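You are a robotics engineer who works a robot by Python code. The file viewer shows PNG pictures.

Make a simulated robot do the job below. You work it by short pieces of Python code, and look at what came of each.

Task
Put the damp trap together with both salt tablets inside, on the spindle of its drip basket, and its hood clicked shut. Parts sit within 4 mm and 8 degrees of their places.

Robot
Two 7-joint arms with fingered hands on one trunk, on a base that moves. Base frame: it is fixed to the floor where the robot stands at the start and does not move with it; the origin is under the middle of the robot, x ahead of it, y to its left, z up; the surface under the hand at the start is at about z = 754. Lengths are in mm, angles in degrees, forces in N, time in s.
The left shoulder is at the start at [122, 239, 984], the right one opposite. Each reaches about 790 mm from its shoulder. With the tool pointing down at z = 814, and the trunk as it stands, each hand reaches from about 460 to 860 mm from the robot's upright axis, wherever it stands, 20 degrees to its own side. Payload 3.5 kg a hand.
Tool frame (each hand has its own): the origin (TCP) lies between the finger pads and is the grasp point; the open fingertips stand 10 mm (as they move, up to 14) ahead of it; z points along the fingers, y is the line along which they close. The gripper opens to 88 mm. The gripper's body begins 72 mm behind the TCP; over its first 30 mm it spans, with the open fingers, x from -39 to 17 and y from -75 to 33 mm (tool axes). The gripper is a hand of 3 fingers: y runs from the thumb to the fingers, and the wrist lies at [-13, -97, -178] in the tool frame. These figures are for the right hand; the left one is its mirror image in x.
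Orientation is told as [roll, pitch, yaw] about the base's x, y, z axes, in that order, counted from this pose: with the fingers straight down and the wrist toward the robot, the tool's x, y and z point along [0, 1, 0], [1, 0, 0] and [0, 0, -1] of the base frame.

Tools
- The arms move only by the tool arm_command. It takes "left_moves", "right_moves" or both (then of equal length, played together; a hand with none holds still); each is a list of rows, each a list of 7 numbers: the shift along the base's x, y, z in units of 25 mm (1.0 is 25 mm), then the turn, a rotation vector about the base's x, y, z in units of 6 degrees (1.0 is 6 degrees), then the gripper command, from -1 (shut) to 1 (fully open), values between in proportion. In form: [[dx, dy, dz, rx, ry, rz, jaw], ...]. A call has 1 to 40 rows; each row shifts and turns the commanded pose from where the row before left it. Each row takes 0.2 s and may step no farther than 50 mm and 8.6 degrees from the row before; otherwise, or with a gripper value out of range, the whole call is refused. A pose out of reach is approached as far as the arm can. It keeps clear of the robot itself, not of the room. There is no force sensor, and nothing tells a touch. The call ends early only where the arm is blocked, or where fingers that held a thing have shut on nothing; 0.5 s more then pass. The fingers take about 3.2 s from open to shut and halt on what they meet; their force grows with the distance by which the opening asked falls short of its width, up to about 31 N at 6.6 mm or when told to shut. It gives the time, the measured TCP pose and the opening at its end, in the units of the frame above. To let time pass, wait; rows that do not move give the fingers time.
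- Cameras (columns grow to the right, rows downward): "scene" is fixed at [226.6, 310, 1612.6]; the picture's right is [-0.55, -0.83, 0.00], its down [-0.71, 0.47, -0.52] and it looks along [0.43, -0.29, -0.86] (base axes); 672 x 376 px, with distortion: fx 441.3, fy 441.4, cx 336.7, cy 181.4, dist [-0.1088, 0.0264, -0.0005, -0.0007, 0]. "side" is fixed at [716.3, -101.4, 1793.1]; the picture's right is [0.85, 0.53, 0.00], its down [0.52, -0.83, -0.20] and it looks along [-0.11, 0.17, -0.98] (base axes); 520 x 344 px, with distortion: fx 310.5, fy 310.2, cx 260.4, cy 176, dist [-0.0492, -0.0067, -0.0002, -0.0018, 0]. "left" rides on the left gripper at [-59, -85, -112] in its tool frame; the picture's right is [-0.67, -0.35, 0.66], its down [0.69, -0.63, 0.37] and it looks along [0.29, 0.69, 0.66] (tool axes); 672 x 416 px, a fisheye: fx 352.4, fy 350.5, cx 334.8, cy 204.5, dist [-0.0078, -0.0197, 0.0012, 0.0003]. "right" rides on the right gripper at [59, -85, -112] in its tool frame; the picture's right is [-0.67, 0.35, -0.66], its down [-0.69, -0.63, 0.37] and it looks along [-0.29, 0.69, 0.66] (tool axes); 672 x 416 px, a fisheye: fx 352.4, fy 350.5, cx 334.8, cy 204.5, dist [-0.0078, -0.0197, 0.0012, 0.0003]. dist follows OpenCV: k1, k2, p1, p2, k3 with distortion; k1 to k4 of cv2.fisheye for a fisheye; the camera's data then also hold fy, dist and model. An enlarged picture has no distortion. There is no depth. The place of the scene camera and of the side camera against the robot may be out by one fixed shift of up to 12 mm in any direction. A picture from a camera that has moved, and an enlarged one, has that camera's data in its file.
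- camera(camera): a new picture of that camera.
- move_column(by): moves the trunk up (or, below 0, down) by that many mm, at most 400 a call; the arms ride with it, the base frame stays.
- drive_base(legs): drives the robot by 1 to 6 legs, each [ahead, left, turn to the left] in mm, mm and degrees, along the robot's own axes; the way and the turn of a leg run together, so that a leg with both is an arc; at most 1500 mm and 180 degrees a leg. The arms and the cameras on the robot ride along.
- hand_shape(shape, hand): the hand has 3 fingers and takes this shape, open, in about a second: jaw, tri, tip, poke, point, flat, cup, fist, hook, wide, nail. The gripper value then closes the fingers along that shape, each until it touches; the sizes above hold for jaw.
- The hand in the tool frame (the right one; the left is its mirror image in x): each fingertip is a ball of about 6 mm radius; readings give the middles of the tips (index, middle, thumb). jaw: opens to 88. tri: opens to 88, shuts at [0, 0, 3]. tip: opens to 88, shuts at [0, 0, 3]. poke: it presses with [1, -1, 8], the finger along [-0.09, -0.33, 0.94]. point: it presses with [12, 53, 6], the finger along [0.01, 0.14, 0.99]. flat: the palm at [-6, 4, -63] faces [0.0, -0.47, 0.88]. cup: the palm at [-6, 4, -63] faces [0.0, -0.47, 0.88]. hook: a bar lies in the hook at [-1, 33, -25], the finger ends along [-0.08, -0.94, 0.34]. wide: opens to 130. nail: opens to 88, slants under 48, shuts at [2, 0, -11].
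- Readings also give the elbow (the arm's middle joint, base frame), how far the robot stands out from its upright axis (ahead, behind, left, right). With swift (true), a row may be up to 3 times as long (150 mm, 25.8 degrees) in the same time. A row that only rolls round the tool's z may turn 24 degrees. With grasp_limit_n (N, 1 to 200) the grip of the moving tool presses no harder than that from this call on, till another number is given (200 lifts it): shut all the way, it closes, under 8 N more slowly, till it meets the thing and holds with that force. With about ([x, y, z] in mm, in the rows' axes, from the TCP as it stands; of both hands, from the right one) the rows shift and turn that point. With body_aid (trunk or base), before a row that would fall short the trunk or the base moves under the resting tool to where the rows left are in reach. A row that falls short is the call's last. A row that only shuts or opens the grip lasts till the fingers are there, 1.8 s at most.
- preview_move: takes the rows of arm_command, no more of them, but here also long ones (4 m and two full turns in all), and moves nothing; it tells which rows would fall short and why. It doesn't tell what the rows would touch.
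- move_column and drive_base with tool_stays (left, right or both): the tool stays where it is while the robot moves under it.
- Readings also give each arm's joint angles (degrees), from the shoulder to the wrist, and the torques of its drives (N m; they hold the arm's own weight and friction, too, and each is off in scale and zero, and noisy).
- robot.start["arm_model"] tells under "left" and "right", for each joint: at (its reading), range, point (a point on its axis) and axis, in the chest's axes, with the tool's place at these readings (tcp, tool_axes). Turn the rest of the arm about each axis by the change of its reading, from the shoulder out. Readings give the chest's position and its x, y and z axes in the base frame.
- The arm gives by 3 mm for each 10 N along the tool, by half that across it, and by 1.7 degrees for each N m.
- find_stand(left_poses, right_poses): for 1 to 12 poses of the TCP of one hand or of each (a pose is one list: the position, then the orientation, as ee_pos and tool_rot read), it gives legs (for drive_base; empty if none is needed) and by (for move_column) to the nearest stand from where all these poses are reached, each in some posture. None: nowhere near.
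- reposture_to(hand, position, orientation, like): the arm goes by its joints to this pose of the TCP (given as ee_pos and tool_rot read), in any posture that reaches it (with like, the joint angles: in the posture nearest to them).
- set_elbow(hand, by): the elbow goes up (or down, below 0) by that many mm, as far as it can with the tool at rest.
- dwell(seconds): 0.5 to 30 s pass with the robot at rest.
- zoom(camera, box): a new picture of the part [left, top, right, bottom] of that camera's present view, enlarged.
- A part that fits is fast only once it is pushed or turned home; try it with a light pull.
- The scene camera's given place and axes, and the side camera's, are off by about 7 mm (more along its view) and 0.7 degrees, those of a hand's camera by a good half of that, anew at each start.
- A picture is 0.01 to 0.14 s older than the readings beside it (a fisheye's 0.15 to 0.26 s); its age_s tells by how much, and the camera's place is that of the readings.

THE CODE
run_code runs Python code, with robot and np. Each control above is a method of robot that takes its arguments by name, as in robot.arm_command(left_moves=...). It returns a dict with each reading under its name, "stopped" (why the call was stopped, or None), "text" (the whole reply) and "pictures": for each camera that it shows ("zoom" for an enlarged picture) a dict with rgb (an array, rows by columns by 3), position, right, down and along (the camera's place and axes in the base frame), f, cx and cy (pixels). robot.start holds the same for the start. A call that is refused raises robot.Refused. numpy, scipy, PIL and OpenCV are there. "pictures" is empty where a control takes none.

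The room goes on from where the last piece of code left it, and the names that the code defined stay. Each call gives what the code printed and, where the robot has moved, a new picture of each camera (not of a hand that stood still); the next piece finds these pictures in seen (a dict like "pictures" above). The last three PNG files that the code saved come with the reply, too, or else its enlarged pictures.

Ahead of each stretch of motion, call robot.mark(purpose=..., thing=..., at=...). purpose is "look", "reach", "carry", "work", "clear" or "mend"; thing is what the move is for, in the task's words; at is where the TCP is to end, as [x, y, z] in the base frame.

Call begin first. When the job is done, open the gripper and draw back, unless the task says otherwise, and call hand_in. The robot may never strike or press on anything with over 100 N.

Request:
begin()

```text
The code runs in /workdir/runs/start0.
time_s: 0.0
left_ee_pos: [451.7, 332.6, 1046.6]
left_tool_rot: [0.0, -0.1, 0.1]
left_width: 87.5
left_shape: jaw
left_fingertips: [[-4.7, 48.3, 2.2], [8.9, 49.9, 3.0], [0.7, -49.9, 1.0]]
left_joint angles: [32.8, 106.6, 30.7, 118.6, 135.5, -110.0, 78.9]
left_joint torques: [4.03, 9.26, 3.54, -4.27, -0.04, 0.09, 0.11]
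left_elbow: [172.6, 521.3, 1079.5]
right_ee_pos: [544.8, -416.5, 990.0]
right_tool_rot: [0.1, -0.1, 0.0]
right_width: 87.3
right_shape: jaw
right_fingertips: [[5.0, 49.1, 1.7], [-9.4, 49.7, 2.4], [0.5, -49.9, 1.8]]
right_joint angles: [51.7, 88.9, 6.2, 102.4, 117.5, -111.6, 61.1]
right_joint torques: [7.04, 11.15, 5.2, -0.44, -0.09, 0.1, 0.07]
right_elbow: [231.6, -522.6, 1002.2]
trunk travel left (down, up): [-90.0, 365.0]
robot x, y, heading: [0.2, 2.7, -0.2]
stands out: [609.0, 242.0, 590.0, 590.0]
chest position: [76.2, 0.1, 997.3]
chest axes: [[0.9387, 0.0001, -0.3448], [0.0, 1.0, 0.0002], [0.3448, -0.0001, 0.9387]]
at 0 s; pictures: scene, right, left, side
```

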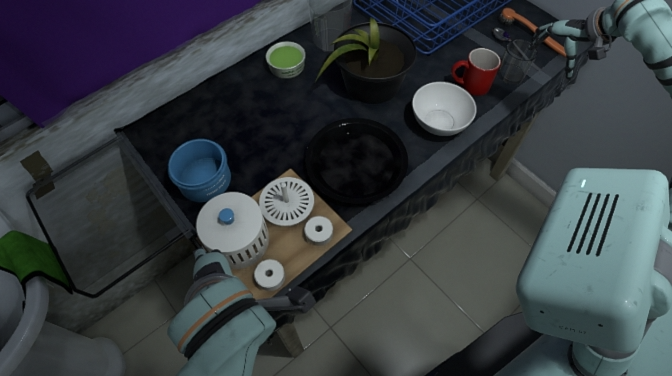

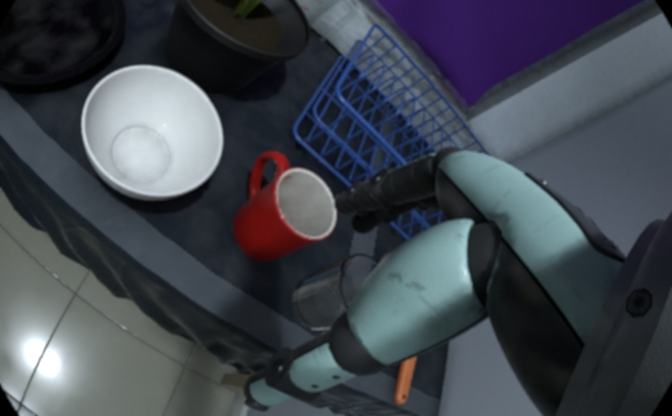

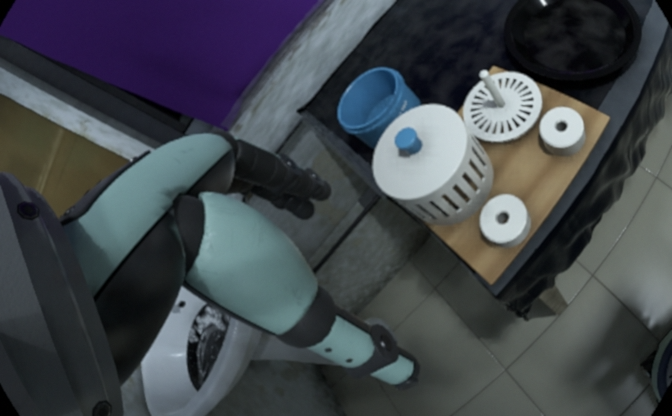

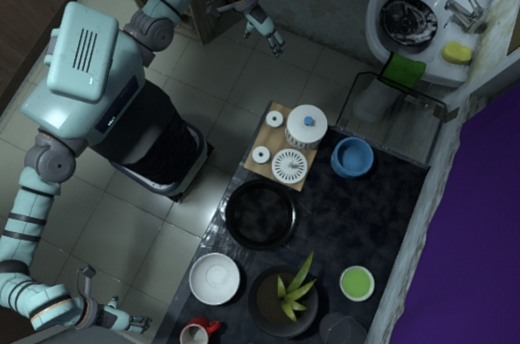

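```python
from PIL import Image
import cv2
def save(p,name):
    Image.fromarray(np.asarray(p['rgb']).astype(np.uint8)).save(name)
Z={}
Z['scene']=robot.zoom(camera='scene',box=[150,120,370,310])['pictures']['zoom']
Z['side']=robot.zoom(camera='side',box=[235,85,385,205])['pictures']['zoom']
Z['left']=robot.zoom(camera='left',box=[320,40,630,290])['pictures']['zoom']
for k,p in Z.items():
    print(k,{a:b for a,b in p.items() if a!='rgb'},p['rgb'].shape)
    save(p,k+'.png')
print(robot.start.keys())
print(robot.start['arm_model'])
for k,p in robot.start['pictures'].items():
    print(k,{a:b for a,b in p.items() if a!='rgb'},p['rgb'].shape)
```

```text
scene {'position': array([ 226.6,  310. , 1612.6]), 'right': array([-0.5546, -0.8321,  0.    ]), 'down': array([-0.712 ,  0.4745, -0.5175]), 'along': array([ 0.4307, -0.287 , -0.8557]), 'f': 854.6, 'cx': 489.2, 'cy': 121.3, 'age_s': 0.027} (378, 672, 3)
side {'position': array([ 716.3, -101.4, 1793.1]), 'right': array([0.8471, 0.5315, 0.    ]), 'down': array([ 0.5207, -0.8299, -0.2003]), 'along': array([-0.1065,  0.1697, -0.9797]), 'f': 884.1, 'cx': 115.9, 'cy': 263.0, 'age_s': 0.039} (347, 520, 3)
left {'position': array([ 365.7,  274.1, 1157.2]), 'right': array([-0.3474, -0.6697, -0.6563]), 'down': array([-0.6294,  0.6853, -0.3661]), 'along': array([ 0.695 ,  0.2859, -0.6597]), 'f': 494.5, 'cx': 22.4, 'cy': 432.7, 'age_s': 0.2} (672, 672, 3)
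dict_keys(['stopped', 'text', 'time_s', 'left_ee_pos', 'left_tool_rot', 'left_width', 'left_shape', 'left_fingertips', 'left_joint angles', 'left_joint torques', 'left_elbow', 'right_ee_pos', 'right_tool_rot', 'right_width', 'right_shape', 'right_fingertips', 'right_joint angles', 'right_joint torques', 'right_elbow', 'trunk travel left (down, up)', 'robot x, y, heading', 'stands out', 'chest position', 'chest axes', 'pictures', 'arm_model'])
{'left': {'at': [32.78, 106.6, 30.72, 118.61, 135.54, -109.95, 78.88], 'range': [[-66.0, 170.0], [-23.0, 147.0], [-147.0, 147.0], [2.0, 144.0], [-164.0, 164.0], [-164.0, 164.0], [-172.0, 172.0]], 'point': [[35.9, 173.2, 0.2], [46.7, 239.6, 3.3], [47.1, 326.1, 29.2], [60.8, 520.6, 114.5], [102.5, 478.5, 190.0], [177.7, 345.0, 309.7], [224.0, 345.1, 280.1]], 'axis': [[0.0011, -0.9554, -0.2954], [0.8388, -0.16, 0.5204], [-0.0045, -0.9579, -0.2872], [0.8965, 0.1234, -0.4255], [-0.3868, 0.6864, -0.6158], [-0.8786, -0.1676, -0.4472], [-0.843, -0.0006, 0.538]], 'slides': [False, False, False, False, False, False, False], 'tcp': [330.6, 332.5, 177.0], 'tool_axes': [[-0.0007, 1.0, 0.0], [0.937, 0.0007, 0.3494], [0.3494, 0.0003, -0.937]]}, 'right': {'at': [51.66, 88.92, 6.23, 102.37, 117.52, -111.63, 61.12], 'range': [[-66.0, 170.0], [-23.0, 147.0], [-147.0, 147.0], [2.0, 144.0], [-164.0, 164.0], [-164.0, 164.0], [-172.0, 172.0]], 'point': [[35.9, -172.9, 0.2], [51.5, -238.0, 7.5], [73.7, -325.2, 16.2], [140.8, -522.2, 60.0], [193.8, -509.8, 139.0], [284.8, -428.5, 290.3], [331.1, -428.5, 260.7]], 'axis': [[-0.0012, -0.9553, 0.2957], [-0.6175, -0.2319, -0.7516], [0.2455, -0.9646, 0.0959], [-0.8099, -0.1498, 0.5671], [0.4678, 0.4185, 0.7785], [0.8298, -0.4187, 0.369], [0.8421, -0.0008, -0.5393]], 'slides': [False, False, False, False, False, False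, False], 'tcp': [437.5, -415.9, 157.3], 'tool_axes': [[0.0007, 1.0, -0.0003], [0.9375, -0.0006, 0.348], [0.348, -0.0005, -0.9375]]}}
scene {'position': array([ 226.6,  310. , 1612.6]), 'right': array([-0.5546, -0.8321,  0.    ]), 'down': array([-0.712 ,  0.4745, -0.5175]), 'along': array([ 0.4307, -0.287 , -0.8557]), 'f': 441.3, 'cx': 336.7, 'cy': 181.4, 'fy': 441.4, 'dist': array([-0.1088,  0.0264, -0.0005, -0.0007,  0.    ]), 'model': 'radial', 'age_s': 0.027} (376, 672, 3)
right {'position': array([ 460. , -355.5, 1102.1]), 'right': array([ 0.3477, -0.6695,  0.6564]), 'down': array([-0.6303, -0.6852, -0.365 ]), 'along': array([ 0.6941, -0.2868, -0.6603]), 'f': 352.4, 'cx': 334.8, 'cy': 204.5, 'fy': 350.5, 'dist': array([-0.0078, -0.0197,  0.0012,  0.0003]), 'model': 'fisheye', 'age_s': 0.229} (416, 672, 3)
left {'position': array([ 365.7,  274.1, 1157.2]), 'right': array([-0.3474, -0.6697, -0.6563]), 'down': array([-0.6294,  0.6853, -0.3661]), 'along': array([ 0.695 ,  0.2859, -0.6597]), 'f': 352.4, 'cx': 334.8, 'cy': 204.5, 'fy': 350.5, 'dist': array([-0.0078, -0.0197,  0.0012,  0.0003]), 'model': 'fisheye', 'age_s': 0.2} (416, 672, 3)
side {'position': array([ 716.3, -101.4, 1793.1]), 'right': array([0.8471, 0.5315, 0.    ]), 'down': array([ 0.5207, -0.8299, -0.2003]), 'along': array([-0.1065,  0.1697, -0.9797]), 'f': 310.5, 'cx': 260.4, 'cy': 176.0, 'fy': 310.2, 'dist': array([-0.0492, -0.0067, -0.0002, -0.0018,  0.    ]), 'model': 'radial', 'age_s': 0.039} (344, 520, 3)
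at 0 s; pictures: scene.png, side.png, left.png
```

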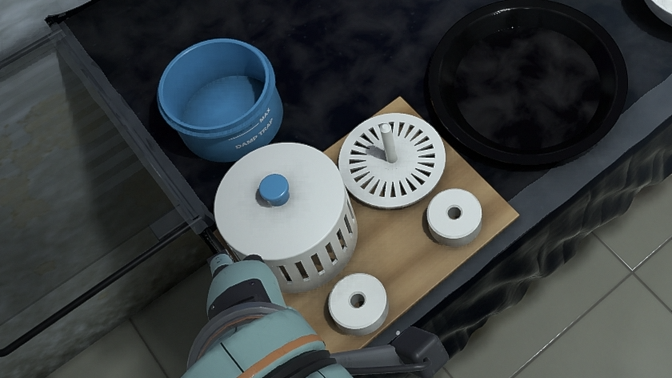

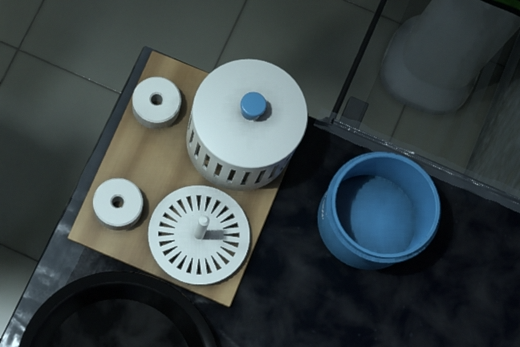

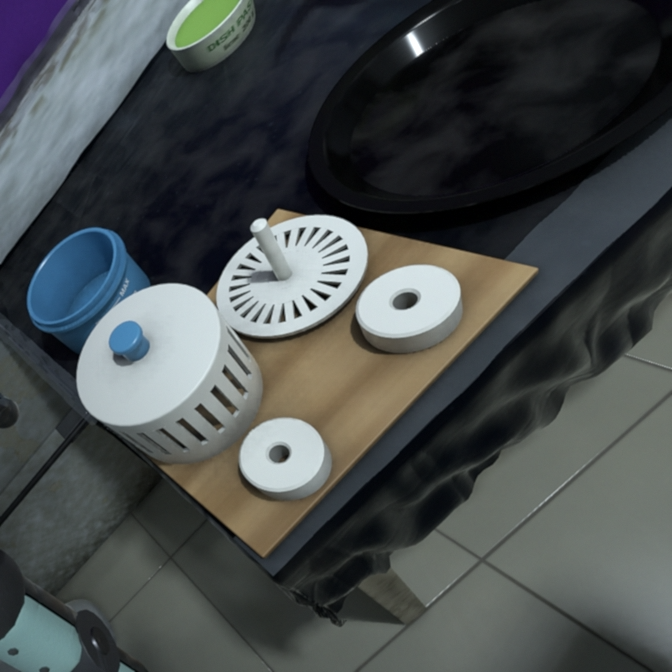

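```python
def zoom(cam,box,name=None):
    p=robot.zoom(camera=cam,box=[int(v) for v in box])['pictures']['zoom']
    if name: 
        Z[name]=p; save(p,name+'.png')
    return p
zoom('scene',[155,130,245,210],'sc_tub')
zoom('side',[320,130,385,185],'sd_tub')
zoom('left',[330,55,430,155],'l_tub')
```

```text
at 0 s; pictures: sc_tub.png, sd_tub.png, l_tub.png
```

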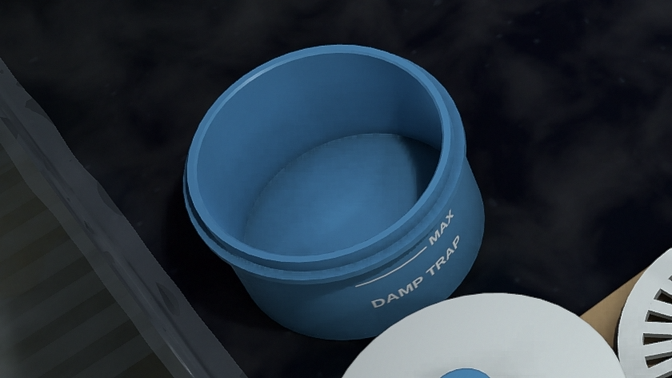

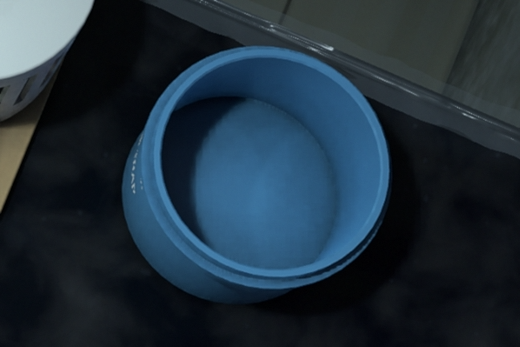

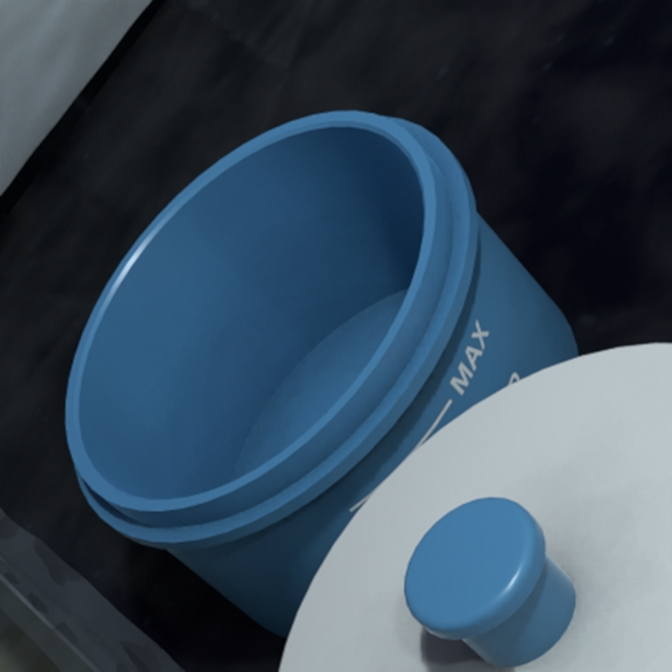

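```python
zoom('scene',[250,168,345,252],'sc_bas')
zoom('side',[247,138,312,190],'sd_bas')
zoom('left',[455,55,595,165],'l_bas')
```

```text
at 0 s; pictures: sc_bas.png, sd_bas.png, l_bas.png
```

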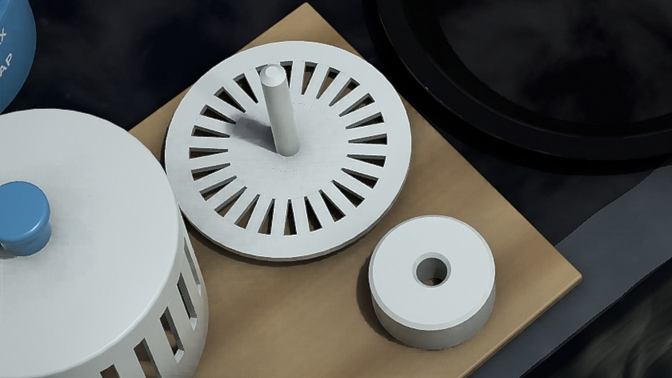

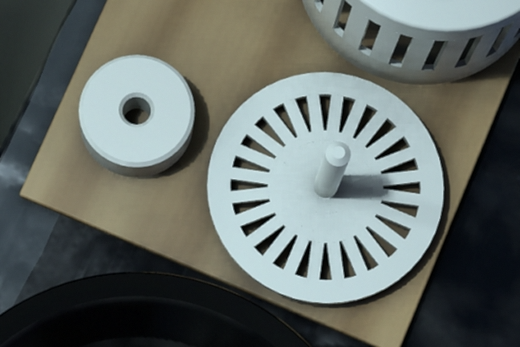

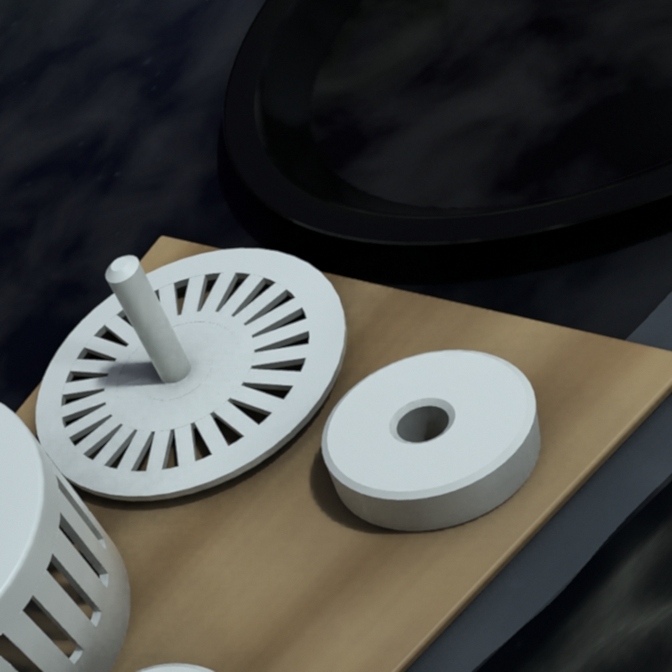

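```python
zoom('scene',[188,188,298,295],'sc_hood')
zoom('side',[260,98,335,155],'sd_hood')
zoom('left',[365,95,540,255],'l_hood')
```

```text
at 0 s; pictures: sc_hood.png, sd_hood.png, l_hood.png
```

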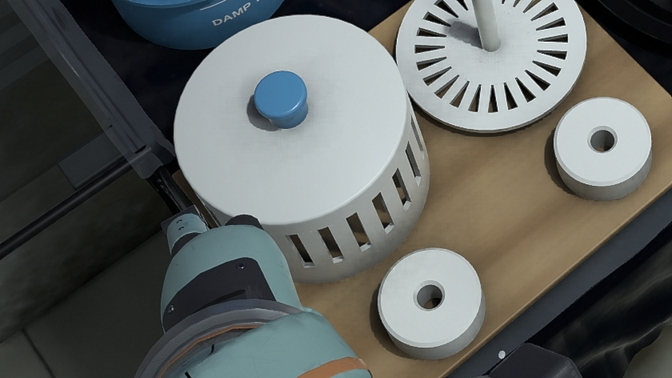

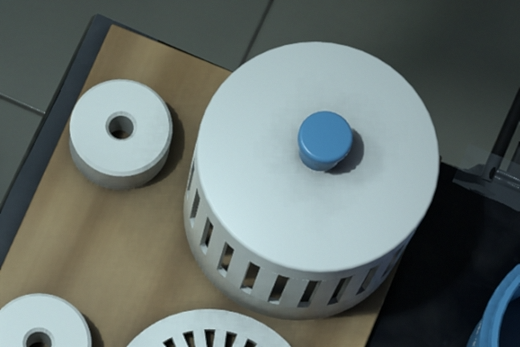

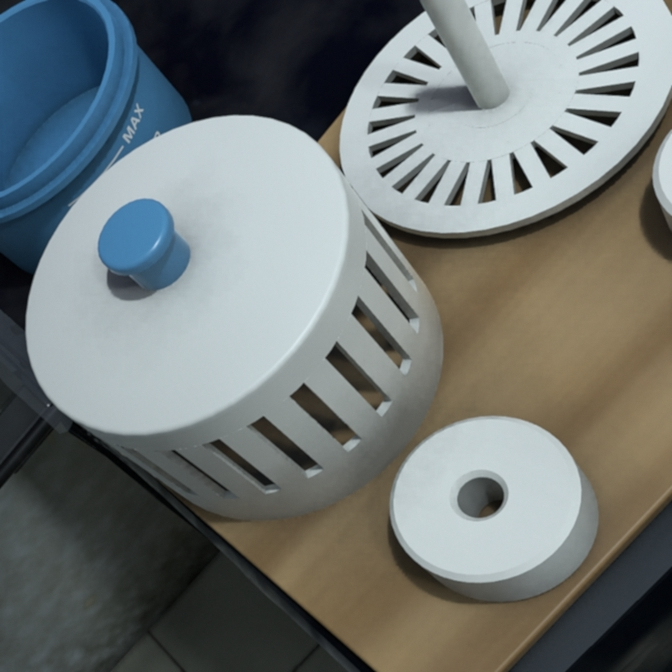

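```python
from scipy.optimize import least_squares
from scipy.spatial.transform import Rotation as Rot
np.set_printoptions(precision=2,suppress=True,linewidth=150)
def ray(p,u,v):
    d=np.array(p['along'])+np.array(p['right'])*(u-p['cx'])/p['f']+np.array(p['down'])*(v-p['cy'])/p['f']
    return np.array(p['position'],float),d/np.linalg.norm(d)
def proj(p,X):
    X=np.asarray(X,float)-p['position']
    z=X@p['along']
    return np.stack([p['cx']+p['f']*(X@p['right'])/z,p['cy']+p['f']*(X@p['down'])/z],-1)
def tri(obs):
    A=np.zeros((3,3));b=np.zeros(3);rs=[]
    for n,u,v in obs:
        o,d=ray(Z[n] if isinstance(n,str) else n,u,v);M=np.eye(3)-np.outer(d,d);A+=M;b+=M@o;rs.append((o,M))
    X=np.linalg.solve(A,b)
    return X,[round(float(np.linalg.norm(M@(X-o))),1) for o,M in rs]
def onz(n,u,v,z):
    o,d=ray(Z[n] if isinstance(n,str) else n,u,v);return o+d*(z-o[2])/d[2]
P={'sp_tip':[('sc_bas',273,73),('sd_bas',338,152),('l_bas',123,267)],
'sp_base':[('sc_bas',288,147),('sd_bas',325,187),('l_bas',174,369)],
'tabA':[('sc_bas',433,269.5),('sd_bas',136,108),('l_bas',422,420)],
'tabB':[('sc_hood',430,295),('sd_hood',120,125.5),('l_hood',479,494)],
'knob':[('sc_hood',280,94),('sd_hood',325,137),('l_hood',135,235)],
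'tub':[('sc_tub',319,153),('sd_tub',271,162),('l_tub',253,305)],
'c1':[('sc_bas',582,276),('sd_bas',20,193),('left',538,268)],
'c2':[('sc_bas',307,2),('side',230,306),('l_bas',162,236)],
}
for k,o in P.items(): print(k,*tri(o),'| sc+sd',tri(o[:2])[0],'sc+l',tri(o[::2])[0],'sd+l',tri(o[1:])[0])
```

```text
sp_tip [667.53 151.29 847.52] [4.4, 4.7, 1.3] | sc+sd [667.43 151.03 850.38] sc+l [669.88 147.93 842.28] sd+l [668.51 153.44 846.64]
sp_base [667.95 151.28 780.02] [4.8, 4.1, 0.7] | sc+sd [667.76 150.95 780.32] sc+l [664.16 150.65 783.53] sd+l [669.47 153.19 779.96]
tabA [567.6  131.89 795.8 ] [4.8, 4.0, 0.9] | sc+sd [567.44 131.43 797.16] sc+l [572.16 126.66 783.67] sd+l [568.82 133.97 795.59]
tabB [539.87 262.4  798.03] [3.9, 4.4, 0.5] | sc+sd [540.04 262.47 798.53] sc+l [527.03 261.95 824.34] sd+l [541.1  264.11 797.56]
knob [648.   280.18 884.31] [3.6, 5.0, 1.7] | sc+sd [648.04 280.22 886.75] sc+l [645.83 278.1  884.77] sd+l [649.13 282.16 883.37]
tub [830.04 276.17 831.52] [3.9, 7.1, 3.2] | sc+sd [829.77 277.16 834.1 ] sc+l [827.66 273.23 831.  ] sd+l [831.63 278.04 831.13]
c1 [537.57  69.27 768.55] [4.8, 3.5, 1.2] | sc+sd [537.15  68.82 769.52] sc+l [543.35  61.03 751.55] sd+l [538.87  71.33 768.93]
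c2 [742.44  99.32 765.96] [5.8, 5.6, 1.1] | sc+sd [742.    98.97 768.84] sc+l [744.28  95.54 761.04] sd+l [744.01 101.95 765.09]
at 0 s; pictures: none, as the robot has not moved
```

```python
zoom('scene',[0,110,260,330],'sc_gl')
zoom('side',[310,40,480,190],'sd_gl')
zoom('left',[150,40,450,340],'l_gl')
```

```text
at 0 s; pictures: sc_gl.png, sd_gl.png, l_gl.png
```

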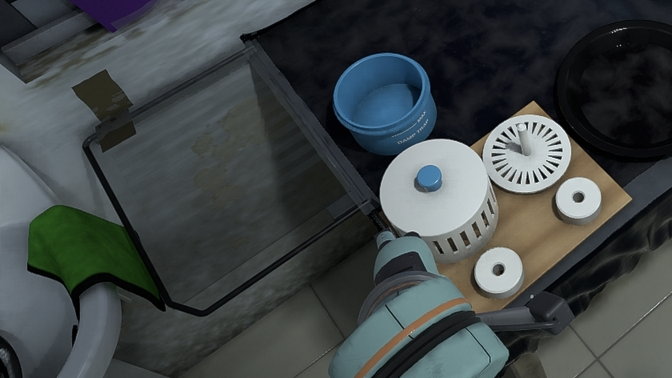

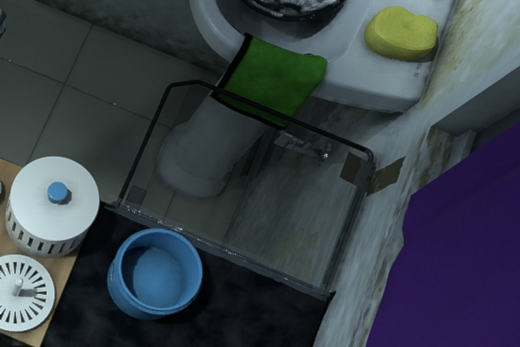

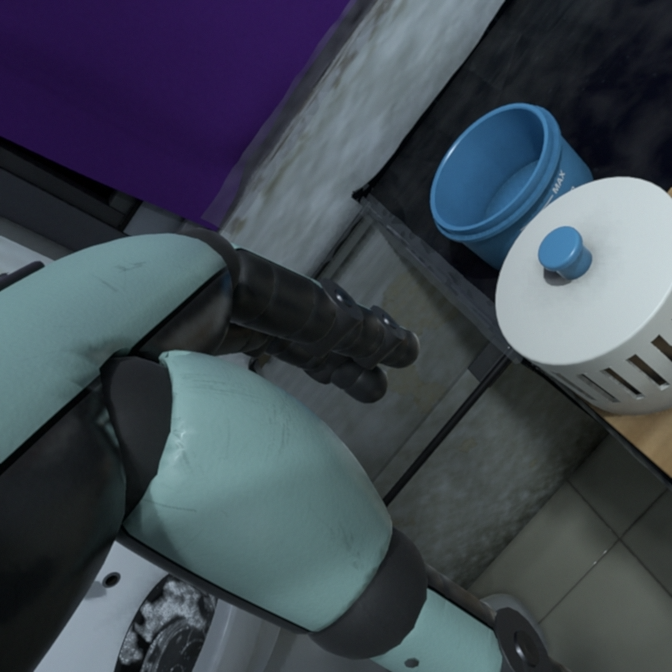

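```python
for o in [[('sc_gl',203,314),('sd_gl',171,86)],[('sc_gl',168,304),('sd_gl',196,82)],[('sc_gl',86,145),('sd_gl',369,152)],[('sc_gl',245,38),('sd_gl',333,295)],[('sc_gl',368,208),('sd_gl',115,205)],[('sc_gl',163,310),('sd_gl',213,97)]]:
    print(tri(o))
zoom('side',[20,0,330,220],'sd_rob')
zoom('scene',[200,200,672,376],'sc_rob')
zoom('side',[225,0,305,65],'sd_lh')
```

```text
(array([704.18, 587.58, 762.06]), [6.8, 6.8])
(array([736.67, 616.3 , 764.74]), [4.5, 4.5])
(array([1027.71,  650.73,  763.92]), [8.4, 8.4])
(array([1079.05,  404.22,  771.79]), [7.5, 7.5])
(array([727.55, 364.08, 753.3 ]), [6.0, 6.0])
(array([775.18, 650.98, 696.95]), [7.6, 7.6])
at 0 s; pictures: sd_rob.png, sc_rob.png, sd_lh.png
```

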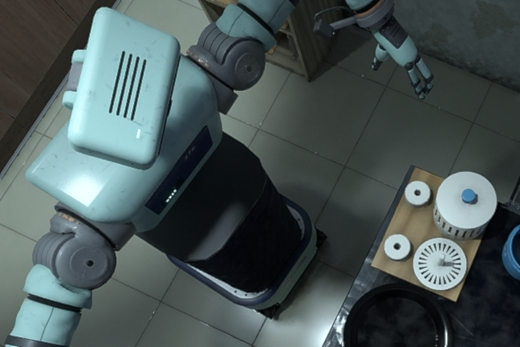

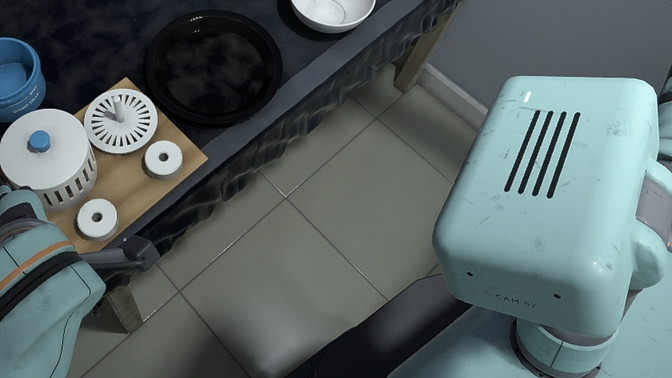

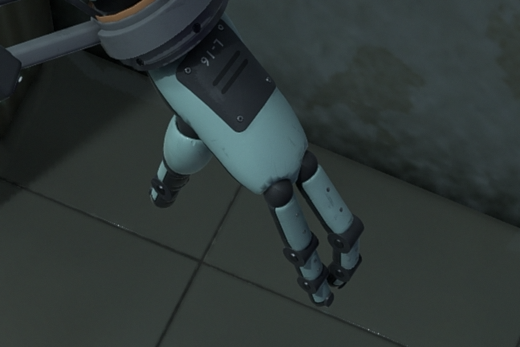

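```python
from scipy.ndimage import map_coordinates, gaussian_filter
def circ(c,r,th,n=None):
    if n is None: e1=np.array([1.,0,0]);e2=np.array([0,1.,0])
    else:
        n=np.asarray(n,float);n=n/np.linalg.norm(n);e1=np.cross([0,1.,0],n);e1/=np.linalg.norm(e1);e2=np.cross(n,e1)
    return np.asarray(c,float)+r*(np.cos(th)[:,None]*e1+np.sin(th)[:,None]*e2)
def backz(p,uv,z):
    d=p['along']+np.outer((uv[:,0]-p['cx'])/p['f'],p['right'])+np.outer((uv[:,1]-p['cy'])/p['f'],p['down'])
    return p['position']+d*((z-p['position'][2])/d[:,2])[:,None]
def edges(p,c,r,w=(8,4,2.5),sign=0,rng=None,N=180,thr=2.0):
    """find edge points of a horizontal circle; sign=-1 darker outward"""
    if isinstance(p,str): p=Z[p]
    g=gaussian_filter(np.asarray(p['rgb'],float).mean(2),0.8);H,W=g.shape
    c=np.array(c,float)
    th=np.linspace(0,2*np.pi,N,endpoint=False) if rng is None else np.radians(np.linspace(*rng,N))
    for ww in w:
        uv=proj(p,circ(c,r,th));t=proj(p,circ(c,r,th+0.01))-uv;t/=np.linalg.norm(t,axis=1)[:,None]
        n=np.stack([t[:,1],-t[:,0]],1);n*=np.sign(((uv-proj(p,c))*n).sum(1))[:,None]
        s=np.arange(-ww,ww+.01,0.2)
        pts=uv[:,None,:]+s[None,:,None]*n[:,None,:]
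        val=map_coordinates(g,[pts[...,1],pts[...,0]],order=3,mode='nearest')
        gr=np.gradient(val,0.2,axis=1);sc=np.abs(gr) if sign==0 else gr*sign
        i=sc.argmax(1);m=sc.max(1)
        e=pts[np.arange(len(th)),i]
        ok=(m>thr)&(i>0)&(i<len(s)-1)&(e[:,0]>2)&(e[:,0]<W-3)&(e[:,1]>2)&(e[:,1]<H-3)
        e=e[ok];X=backz(p,e,c[2])
        f=least_squares(lambda q:np.hypot(X[:,0]-q[0],X[:,1]-q[1])-q[2],[c[0],c[1],r],loss='cauchy',f_scale=0.25)
        c[:2]=f.x[:2];r=f.x[2]
    inl=np.abs(f.fun)<0.45
    return c,r,e[inl]
def draw(p,items,name,pts=()):
    if isinstance(p,str): p=Z[p]
    S=2;im=cv2.resize(np.asarray(p['rgb']).astype(np.uint8),None,fx=S,fy=S,interpolation=cv2.INTER_CUBIC)
    for it in items:
        uv=proj(p,circ(it[0],it[1],np.linspace(0,2*np.pi,90),it[2] if len(it)>2 else None))
        for u,v in uv: cv2.circle(im,(int((u+.5)*S),int((v+.5)*S)),1,(255,0,0),-1)
    for e in pts:
        for u,v in e: cv2.circle(im,(int((u+.5)*S),int((v+.5)*S)),1,(0,255,0),-1)
    Image.fromarray(im).save(name)
    return im
E={}
spec={'basket':(780,56,-1,[('sc_bas',288,147),('sd_bas',325,187),('l_bas',174,369)]),
'tabA':(796,27.5,-1,[('sc_bas',433,269.5),('sd_bas',136,108),('l_bas',422,420)]),
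'tabB':(796,27.5,-1,[('sc_hood',430,295),('sd_hood',120,125.5),('l_hood',479,494)]),
'tubin':(832,51,1,[('sc_tub',319,153),('sd_tub',271,162),('l_tub',265,297)]),
}
for k,(z,r,sg,obs) in spec.items():
    for n,u,v in obs:
        c,rr,e=edges(n,onz(n,u,v,z),r,sign=sg,w=(12,6,3,2))
        E[k,n]=e;print(k,n,c,round(rr,2),len(e))
def mosaic(names,fn):
    ims=[draw(n,[],'tmp.jpg',[e for (k,m),e in E.items() if m==n]) for n in names]
    h=700;ims=[cv2.resize(i,(int(i.shape[1]*h/i.shape[0]),h),interpolation=cv2.INTER_AREA) for i in ims]
    Image.fromarray(np.hstack(ims)).save(fn)
mosaic(['sc_bas','sd_bas','l_bas'],'a.png');mosaic(['sc_tub','sd_tub','l_tub'],'b.png');mosaic(['sc_hood','sd_hood','l_hood'],'c.png')
```

```text
basket sc_bas [665.68 147.19 780.  ] 59.25 171
basket sd_bas [670.15 155.17 780.  ] 59.83 180
basket l_bas [667.18 152.12 780.  ] 58.8 163
tabA sc_bas [564.7  129.01 796.  ] 28.76 177
tabA sd_bas [570.7  134.23 796.  ] 29.07 180
tabA l_bas [566.34 133.98 796.  ] 28.29 180
tabB sc_hood [537.78 259.95 796.  ] 28.74 152
tabB sd_hood [542.75 266.28 796.  ] 29.08 180
tabB l_hood [539.39 262.55 796.  ] 28.32 149
tubin sc_tub [827.81 272.11 832.  ] 55.71 171
tubin sd_tub [832.66 282.83 832.  ] 56.38 160
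tubin l_tub [828.67 276.87 832.  ] 55.25 177
at 0 s; pictures: none, as the robot has not moved
```

View /workdir/runs/start0/a.png

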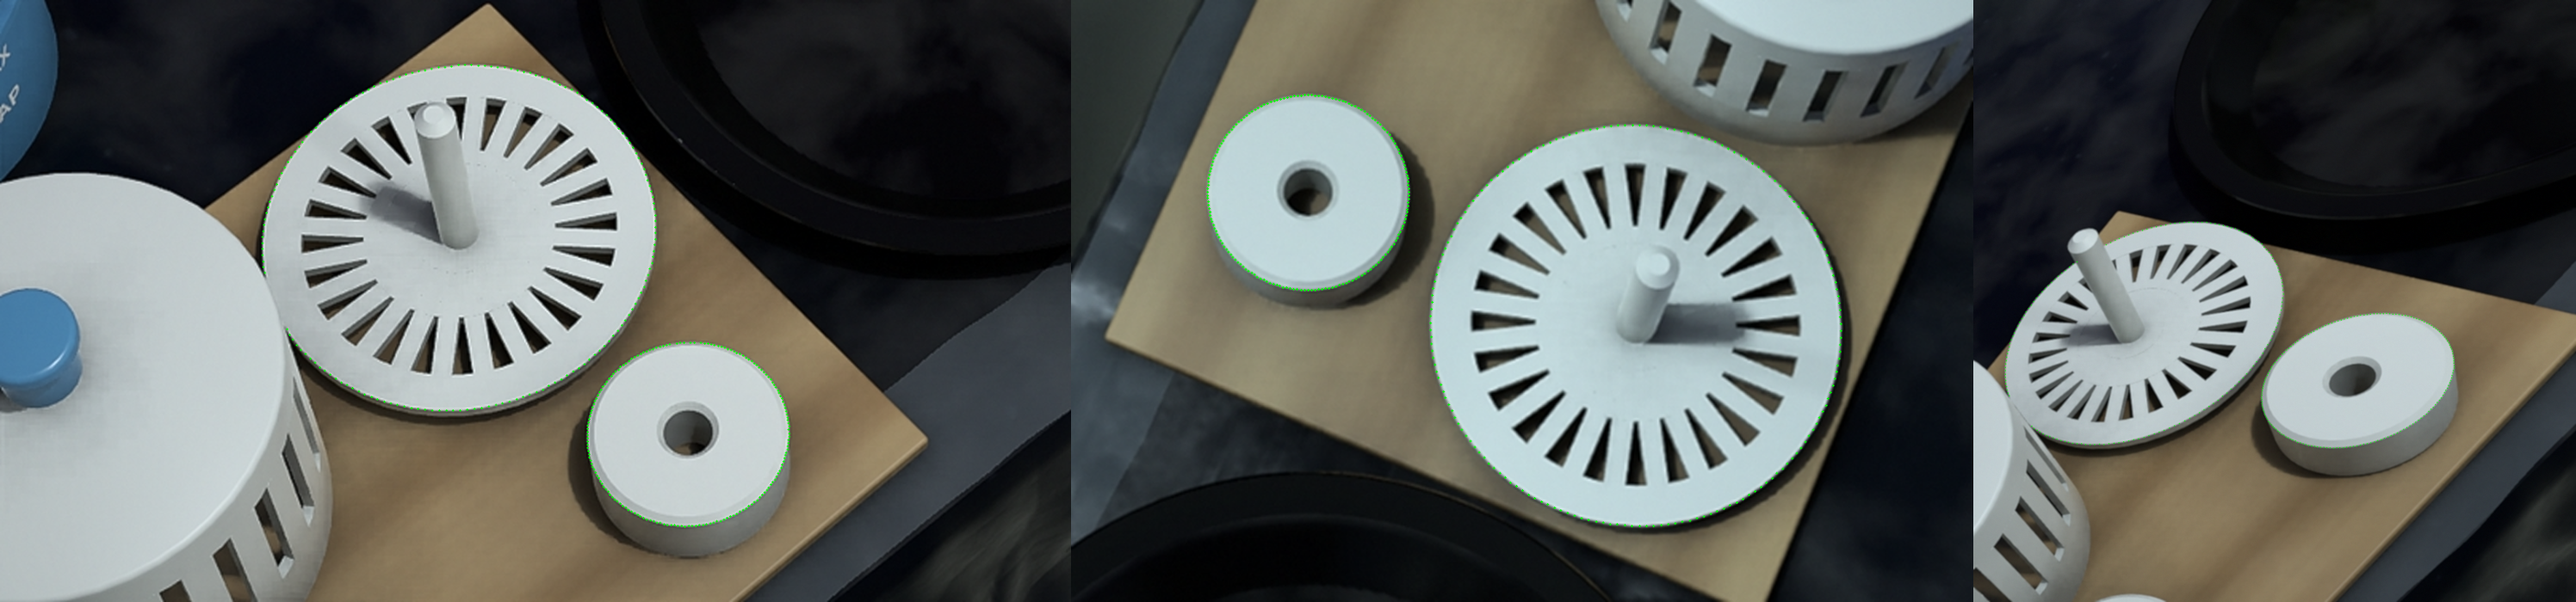

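View /workdir/runs/start0/b.png

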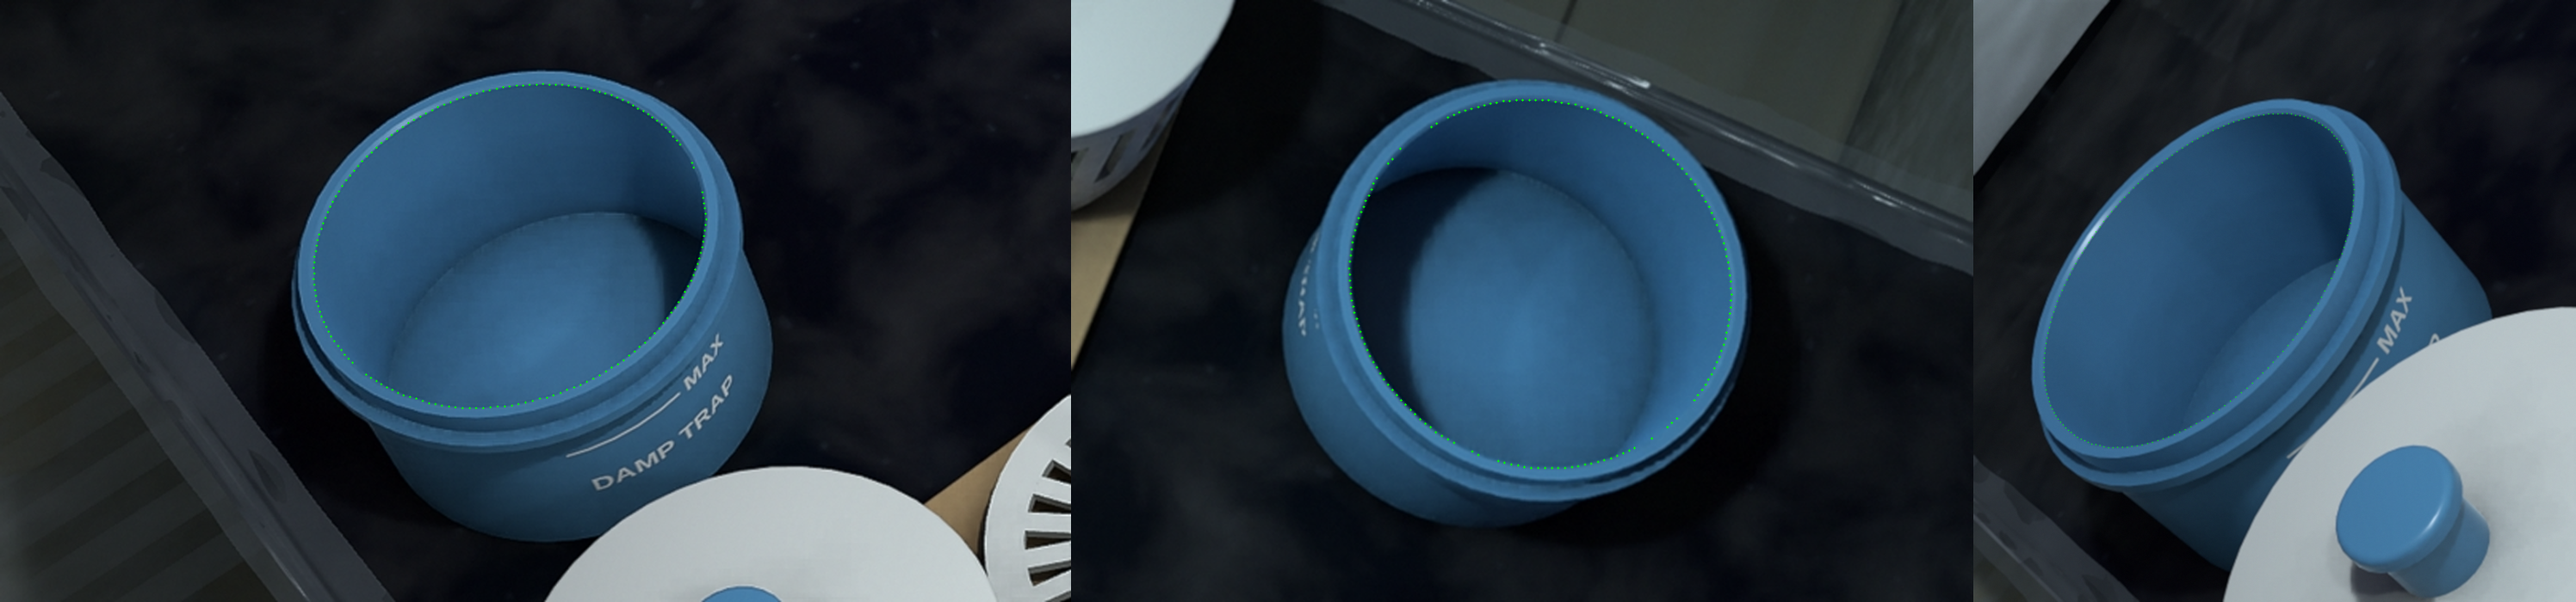

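```python
R0=np.array([[0,1,0],[1,0,0],[0,0,-1.]]).T
def Rtool(rpy): return Rot.from_euler('xyz',rpy,degrees=True).as_matrix()@R0
state=dict(robot.start);pose_id=0
def tag(p,cam):
    p['cam']=cam;p['pid']=pose_id;p['tcp']=np.array(state['left_ee_pos'],float);p['Rt']=Rtool(state['left_tool_rot']);return p
for n,p in Z.items(): tag(p,'scene' if n.startswith('sc') else 'side' if n.startswith('s') else 'left')
def zoom(cam,box,name=None,sv=True):
    p=tag(dict(robot.zoom(camera=cam,box=[int(v) for v in box])['pictures']['zoom']),cam)
    if name:
        Z[name]=p
        if sv: save(p,name+'.png')
    return p
CAL={c:np.zeros(6) for c in ['scene','side','left']};PN={}
def cor(p,cal=None,pn=None):
    if isinstance(p,str): p=Z[p]
    cal=CAL if cal is None else cal;pn=PN if pn is None else pn
    q=cal[p['cam']];t=q[:3];w=np.radians(q[3:])
    if p['cam']=='left':
        t=p['Rt']@t;w=p['Rt']@w
        if p['pid'] in pn: t=t+pn[p['pid']][:3];w=w+np.radians(pn[p['pid']][3:])
    M=Rot.from_rotvec(w).as_matrix();o=dict(p)
    o['position']=p['position']+t
    for k in('right','down','along'):o[k]=M@p[k]
    return o
for n,u,v in [('sc_hood',292,119),('sd_hood',317,156),('l_hood',190,270)]:
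    c,rr,e=edges(n,onz(n,u,v,858),64,sign=-1,w=(14,6,3,2));E['hood',n]=e;print(c,rr,len(e))
for n,u,v in P['knob']:
    c,rr,e=edges(n,onz(n,u,v,883),14,sign=0,w=(4,3,2));print(c,rr,len(e))
C={'basket':[667.5,151.3,780,59],'tabA':[567,132,796,28.7],'tabB':[540,262,796,28.7],'tubin':[830,276,832,55.7],'hood':[648,280,858,64]}
PT={k:P[k] for k in['sp_tip','knob','c1']}
PX={k:tri(o)[0] for k,o in PT.items()}
def BA(extra=None,verbose=True):
    cams=list(CAL);ck=list(C);pk=list(PT)
    pids=sorted({Z[n]['pid'] for k,n in E if Z[n]['cam']=='left'})
    x0=np.concatenate([CAL[c] for c in cams]+[PN.get(i,np.zeros(6)) for i in pids]+[C[k] for k in ck]+[PX[k] for k in pk])
    def un(x):
        i=0;cal={};pn={};cc={};px={}
        for c in cams: cal[c]=x[i:i+6];i+=6
        for c in pids: pn[c]=x[i:i+6];i+=6
        for c in ck: cc[c]=x[i:i+4];i+=4
        for c in pk: px[c]=x[i:i+3];i+=3
        return cal,pn,cc,px
    def res(x,rep=False):
        cal,pn,cc,px=un(x);r=[];cache={}
        def gp(n):
            if n not in cache: cache[n]=cor(n,cal,pn)
            return cache[n]
        for c in cams: r.append(cal[c]/(np.array([2.3]*3+[.25]*3) if c=='left' else np.array([6.]*3+[.45]*3)))
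        for c in pids: r.append(pn[c]/np.array([.4]*3+[.07]*3))
        for (k,n),e in E.items():
            X=backz(gp(n),e[::3],cc[k][2]);d=np.hypot(X[:,0]-cc[k][0],X[:,1]-cc[k][1])-cc[k][3]
            if rep: print(k,n,'rms %.2f'%np.sqrt((d**2).mean()),end='; ')
            r.append(d/(0.4 if k.startswith('hood') else 0.1)/np.sqrt(len(d)/3))
        for k in pk:
            for n,u,v in PT[k]: r.append((proj(gp(n),px[k])-[u,v])/2.0)
        r.append([(cc['tabA'][2]-cc['tabB'][2])/.1,(cc['tabA'][3]-cc['tabB'][3])/.05])
        if extra: r.append(extra(cal,pn,cc,px))
        return np.concatenate(r)
    f=least_squares(res,x0,loss='soft_l1')
    cal,pn,cc,px=un(f.x);CAL.update(cal);PN.update(pn);C.update(cc);PX.update(px)
    sd=un(np.sqrt(np.diag(np.linalg.inv(f.jac.T@f.jac))))
    if verbose:
        res(f.x,True);print('\ncost',f.cost)
        for k in cal:print(k,cal[k],'+-',sd[0][k])
        for k in cc:print(k,cc[k],'+-',sd[2][k])
        for k in px:print(k,px[k],'+-',sd[3][k])
BA()
for yaw in (0,-30,30):
  for pit in (0,):
    poses=[[667,151,830,0,pit,yaw],[567,132,785,0,pit,yaw],[540,262,785,0,pit,yaw],[648,280,872,0,pit,yaw],[830,276,850,0,pit,yaw],[830,276,1040,0,pit,yaw]]
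    print(yaw,robot.find_stand(left_poses=poses)['text'])
```

```text
[646.85 276.7  858.  ] 63.422092790213355 172
[649.89 285.53 858.  ] 64.1489520162458 176
[647.67 279.74 858.  ] 63.10214107572377 176
[647.91 276.85 883.  ] 13.705463973368278 128
[649.64 286.35 883.  ] 13.706369339737293 143
[649.12 279.75 883.  ] 13.672882585619318 151
basket sc_bas rms 0.10; basket sd_bas rms 0.09; basket l_bas rms 0.13; tabA sc_bas rms 0.06; tabA sd_bas rms 0.06; tabA l_bas rms 0.07; tabB sc_hood rms 0.07; tabB sd_hood rms 0.09; tabB l_hood rms 0.05; tubin sc_tub rms 0.15; tubin sd_tub rms 0.12; tubin l_tub rms 0.15; hood sc_hood rms 0.20; hood sd_hood rms 0.17; hood l_hood rms 0.21; 
cost 20.66354766059154
scene [ 0.35 -5.84  2.14  0.46 -0.13  0.36] +- [2.59 2.74 3.6  0.1  0.09 0.22]
side [-0.18 -0.02 -3.53 -0.33 -0.15 -0.06] +- [3.83 3.99 4.82 0.14 0.14 0.22]
left [ 0.64 -0.02 -0.15 -0.09 -0.09  0.09] +- [2.26 2.06 2.22 0.1  0.1  0.21]
basket [672.86 149.45 774.35  59.83] +- [3.12 2.58 4.37 0.47]
tabA [572.66 129.56 786.21  29.16] +- [2.62 2.49 4.28 0.23]
tabB [544.93 261.98 786.22  29.15] +- [2.48 2.38 4.29 0.23]
tubin [835.09 276.18 828.84  56.14] +- [4.1  2.85 4.01 0.44]
hood [652.73 279.41 853.98  64.04] +- [2.97 2.51 3.83 0.52]
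sp_tip [672.3  149.23 842.7 ] +- [3.21 2.63 4.09]
knob [652.83 279.25 878.99] +- [3.08 2.55 3.84]
c1 [541.68  66.29 761.75] +- [2.65 2.74 4.78]
0 legs: [[150.0, 0.0, 0.0], [0.0, 0.0, -15.0]]
by: 100.0
-30 legs: [[225.0, 0.0, 0.0]]
by: 100.0
30 legs: [[225.0, -75.0, 0.0]]
by: 100.0
at 0 s; pictures: scene, side
```

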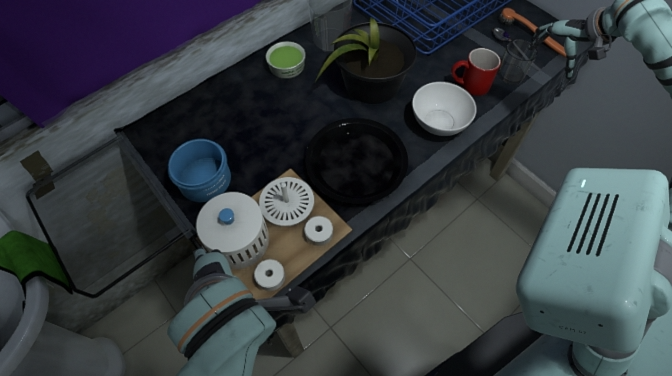

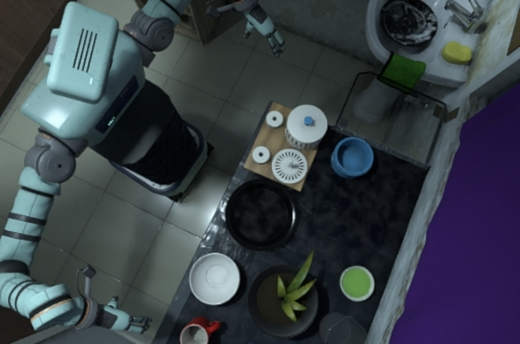

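```python
def fitrz(n,cxy,z,r,sign,half=70,w=(5,3,2),near=True,thr=0.5,fixr=False):
    p=cor(n);a=np.degrees(np.arctan2(p['position'][1]-cxy[1],p['position'][0]-cxy[0]))+(0 if near else 180)
    lo,hi=(-half,half) if np.isscalar(half) else half
    th=np.radians(np.linspace(a+lo,a+hi,100));g=gaussian_filter(np.asarray(p['rgb'],float),(0.8,0.8,0))
    for ww in w:
        c=[*cxy,z];uv=proj(p,circ(c,r,th));t=proj(p,circ(c,r,th+0.01))-uv;t/=np.linalg.norm(t,axis=1)[:,None]
        nn=np.stack([t[:,1],-t[:,0]],1);nn*=np.sign(((uv-proj(p,c))*nn).sum(1))[:,None]
        s=np.arange(-ww,ww+.01,0.2);pts=uv[:,None,:]+s[None,:,None]*nn[:,None,:]
        gr=np.stack([np.gradient(map_coordinates(g[...,k],[pts[...,1],pts[...,0]],order=3,mode='nearest'),0.2,axis=1) for k in range(3)],-1)
        sc=np.linalg.norm(gr,axis=-1) if sign==0 else gr.mean(-1)*sign
        e=pts[np.arange(len(th)),sc.argmax(1)][sc.max(1)>thr]
        def rs(q):
            X=backz(p,e,q[0]);return np.hypot(X[:,0]-cxy[0],X[:,1]-cxy[1])-(r if fixr else q[1])
        f=least_squares(rs,[z,r],loss='cauchy',f_scale=.2);z,r=f.x
    return round(z,2),round(r,2),int((abs(f.fun)<.4).sum())
def rz(n,cxy,pts,r=None):
    p=cor(n);e=np.array(pts,float)
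    def rs(q):
        X=backz(p,e,q[0]);return np.hypot(X[:,0]-cxy[0],X[:,1]-cxy[1])-(q[1] if r is None else r)
    f=least_squares(rs,[900,60]);return f.x,f.fun
print('tab bottom',rz('l_bas',C['tabA'][:2],[(345,505),(380,527),(420,530),(470,520),(520,487)],29.15))
print('tub bottom',rz('sc_tub',C['tubin'][:2],[(270,320),(310,336),(350,340),(470,268),(484,230)]))
print('hood bottom',rz('l_hood',C['hood'][:2],[(250,520),(300,512),(360,485),(420,425),(442,360)]))
print('tub rim outer',fitrz('l_tub',C['tubin'][:2],829,60,-1,half=170))
print('flange top',rz('l_tub',C['tubin'][:2],[(170,543),(250,521),(330,470),(400,395),(468,250)]))
print('hole',fitrz('l_hood',C['tabB'][:2],786,8,1,half=180),fitrz('sd_hood',C['tabB'][:2],786,8,1,half=180))
print('hole chamfer',fitrz('l_hood',C['tabB'][:2],788,10.3,1,half=60,near=False,w=(3,2)))
print('tab top',fitrz('l_hood',C['tabB'][:2],788,27.5,-1,half=110,w=(3,2)))
print('basket lower edge',rz('l_hood',C['basket'][:2],[(440,237),(490,236),(560,213)],59.83))
p=cor('l_bas');print('spindle d',np.hypot(189-161,365-379)/p['f']*((np.r_[C['basket'][:3]]-p['position'])@p['along']))
p=cor('sd_bas');print('spindle d',np.hypot(338-314,191-181)/p['f']*((np.r_[C['basket'][:3]]-p['position'])@p['along']))
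zoom('left',[385,115,435,165],'l_knob');zoom('left',[465,60,520,115],'l_sp');zoom('left',[180,100,480,416],'l_fing')
# base front
print(onz('sd_rob',318,235,250),onz('sd_rob',262,308,250),onz('sd_rob',327,238,50),onz('sd_rob',412,166,754),onz('sd_rob',325,340,754))
```

```text
tab bottom (array([763.82,  60.  ]), array([-0.09,  0.23, -0.24,  0.07,  0.03]))
tub bottom (array([758.8 ,  61.34]), array([ 0.36, -0.23,  0.4 , -0.26, -0.27]))
hood bottom (array([1157.36,  287.09]), array([0., 0., 0., 0., 0.]))
tub rim outer (np.float64(829.89), np.float64(60.21), 96)
flange top (array([822.63,  65.61]), array([-0.05, -0.26,  0.12, -0.  ,  0.19]))
hole (np.float64(786.29), np.float64(7.11), 100) (np.float64(786.31), np.float64(7.06), 100)
hole chamfer (np.float64(788.27), np.float64(8.99), 100)
tab top (np.float64(788.31), np.float64(27.06), 80)
basket lower edge (array([621.74,  60.  ]), array([ 21.07,  -2.41, -16.82]))
spindle d 13.30779866291622
spindle d 13.137282205983276
[238.03 151.92 250.  ] [ 221.64 -158.67  250.  ] [212.61 193.32  50.  ] [488.97 332.33 754.  ] [ 543.52 -124.02  754.  ]
at 0 s; pictures: l_knob.png, l_sp.png, l_fing.png
```

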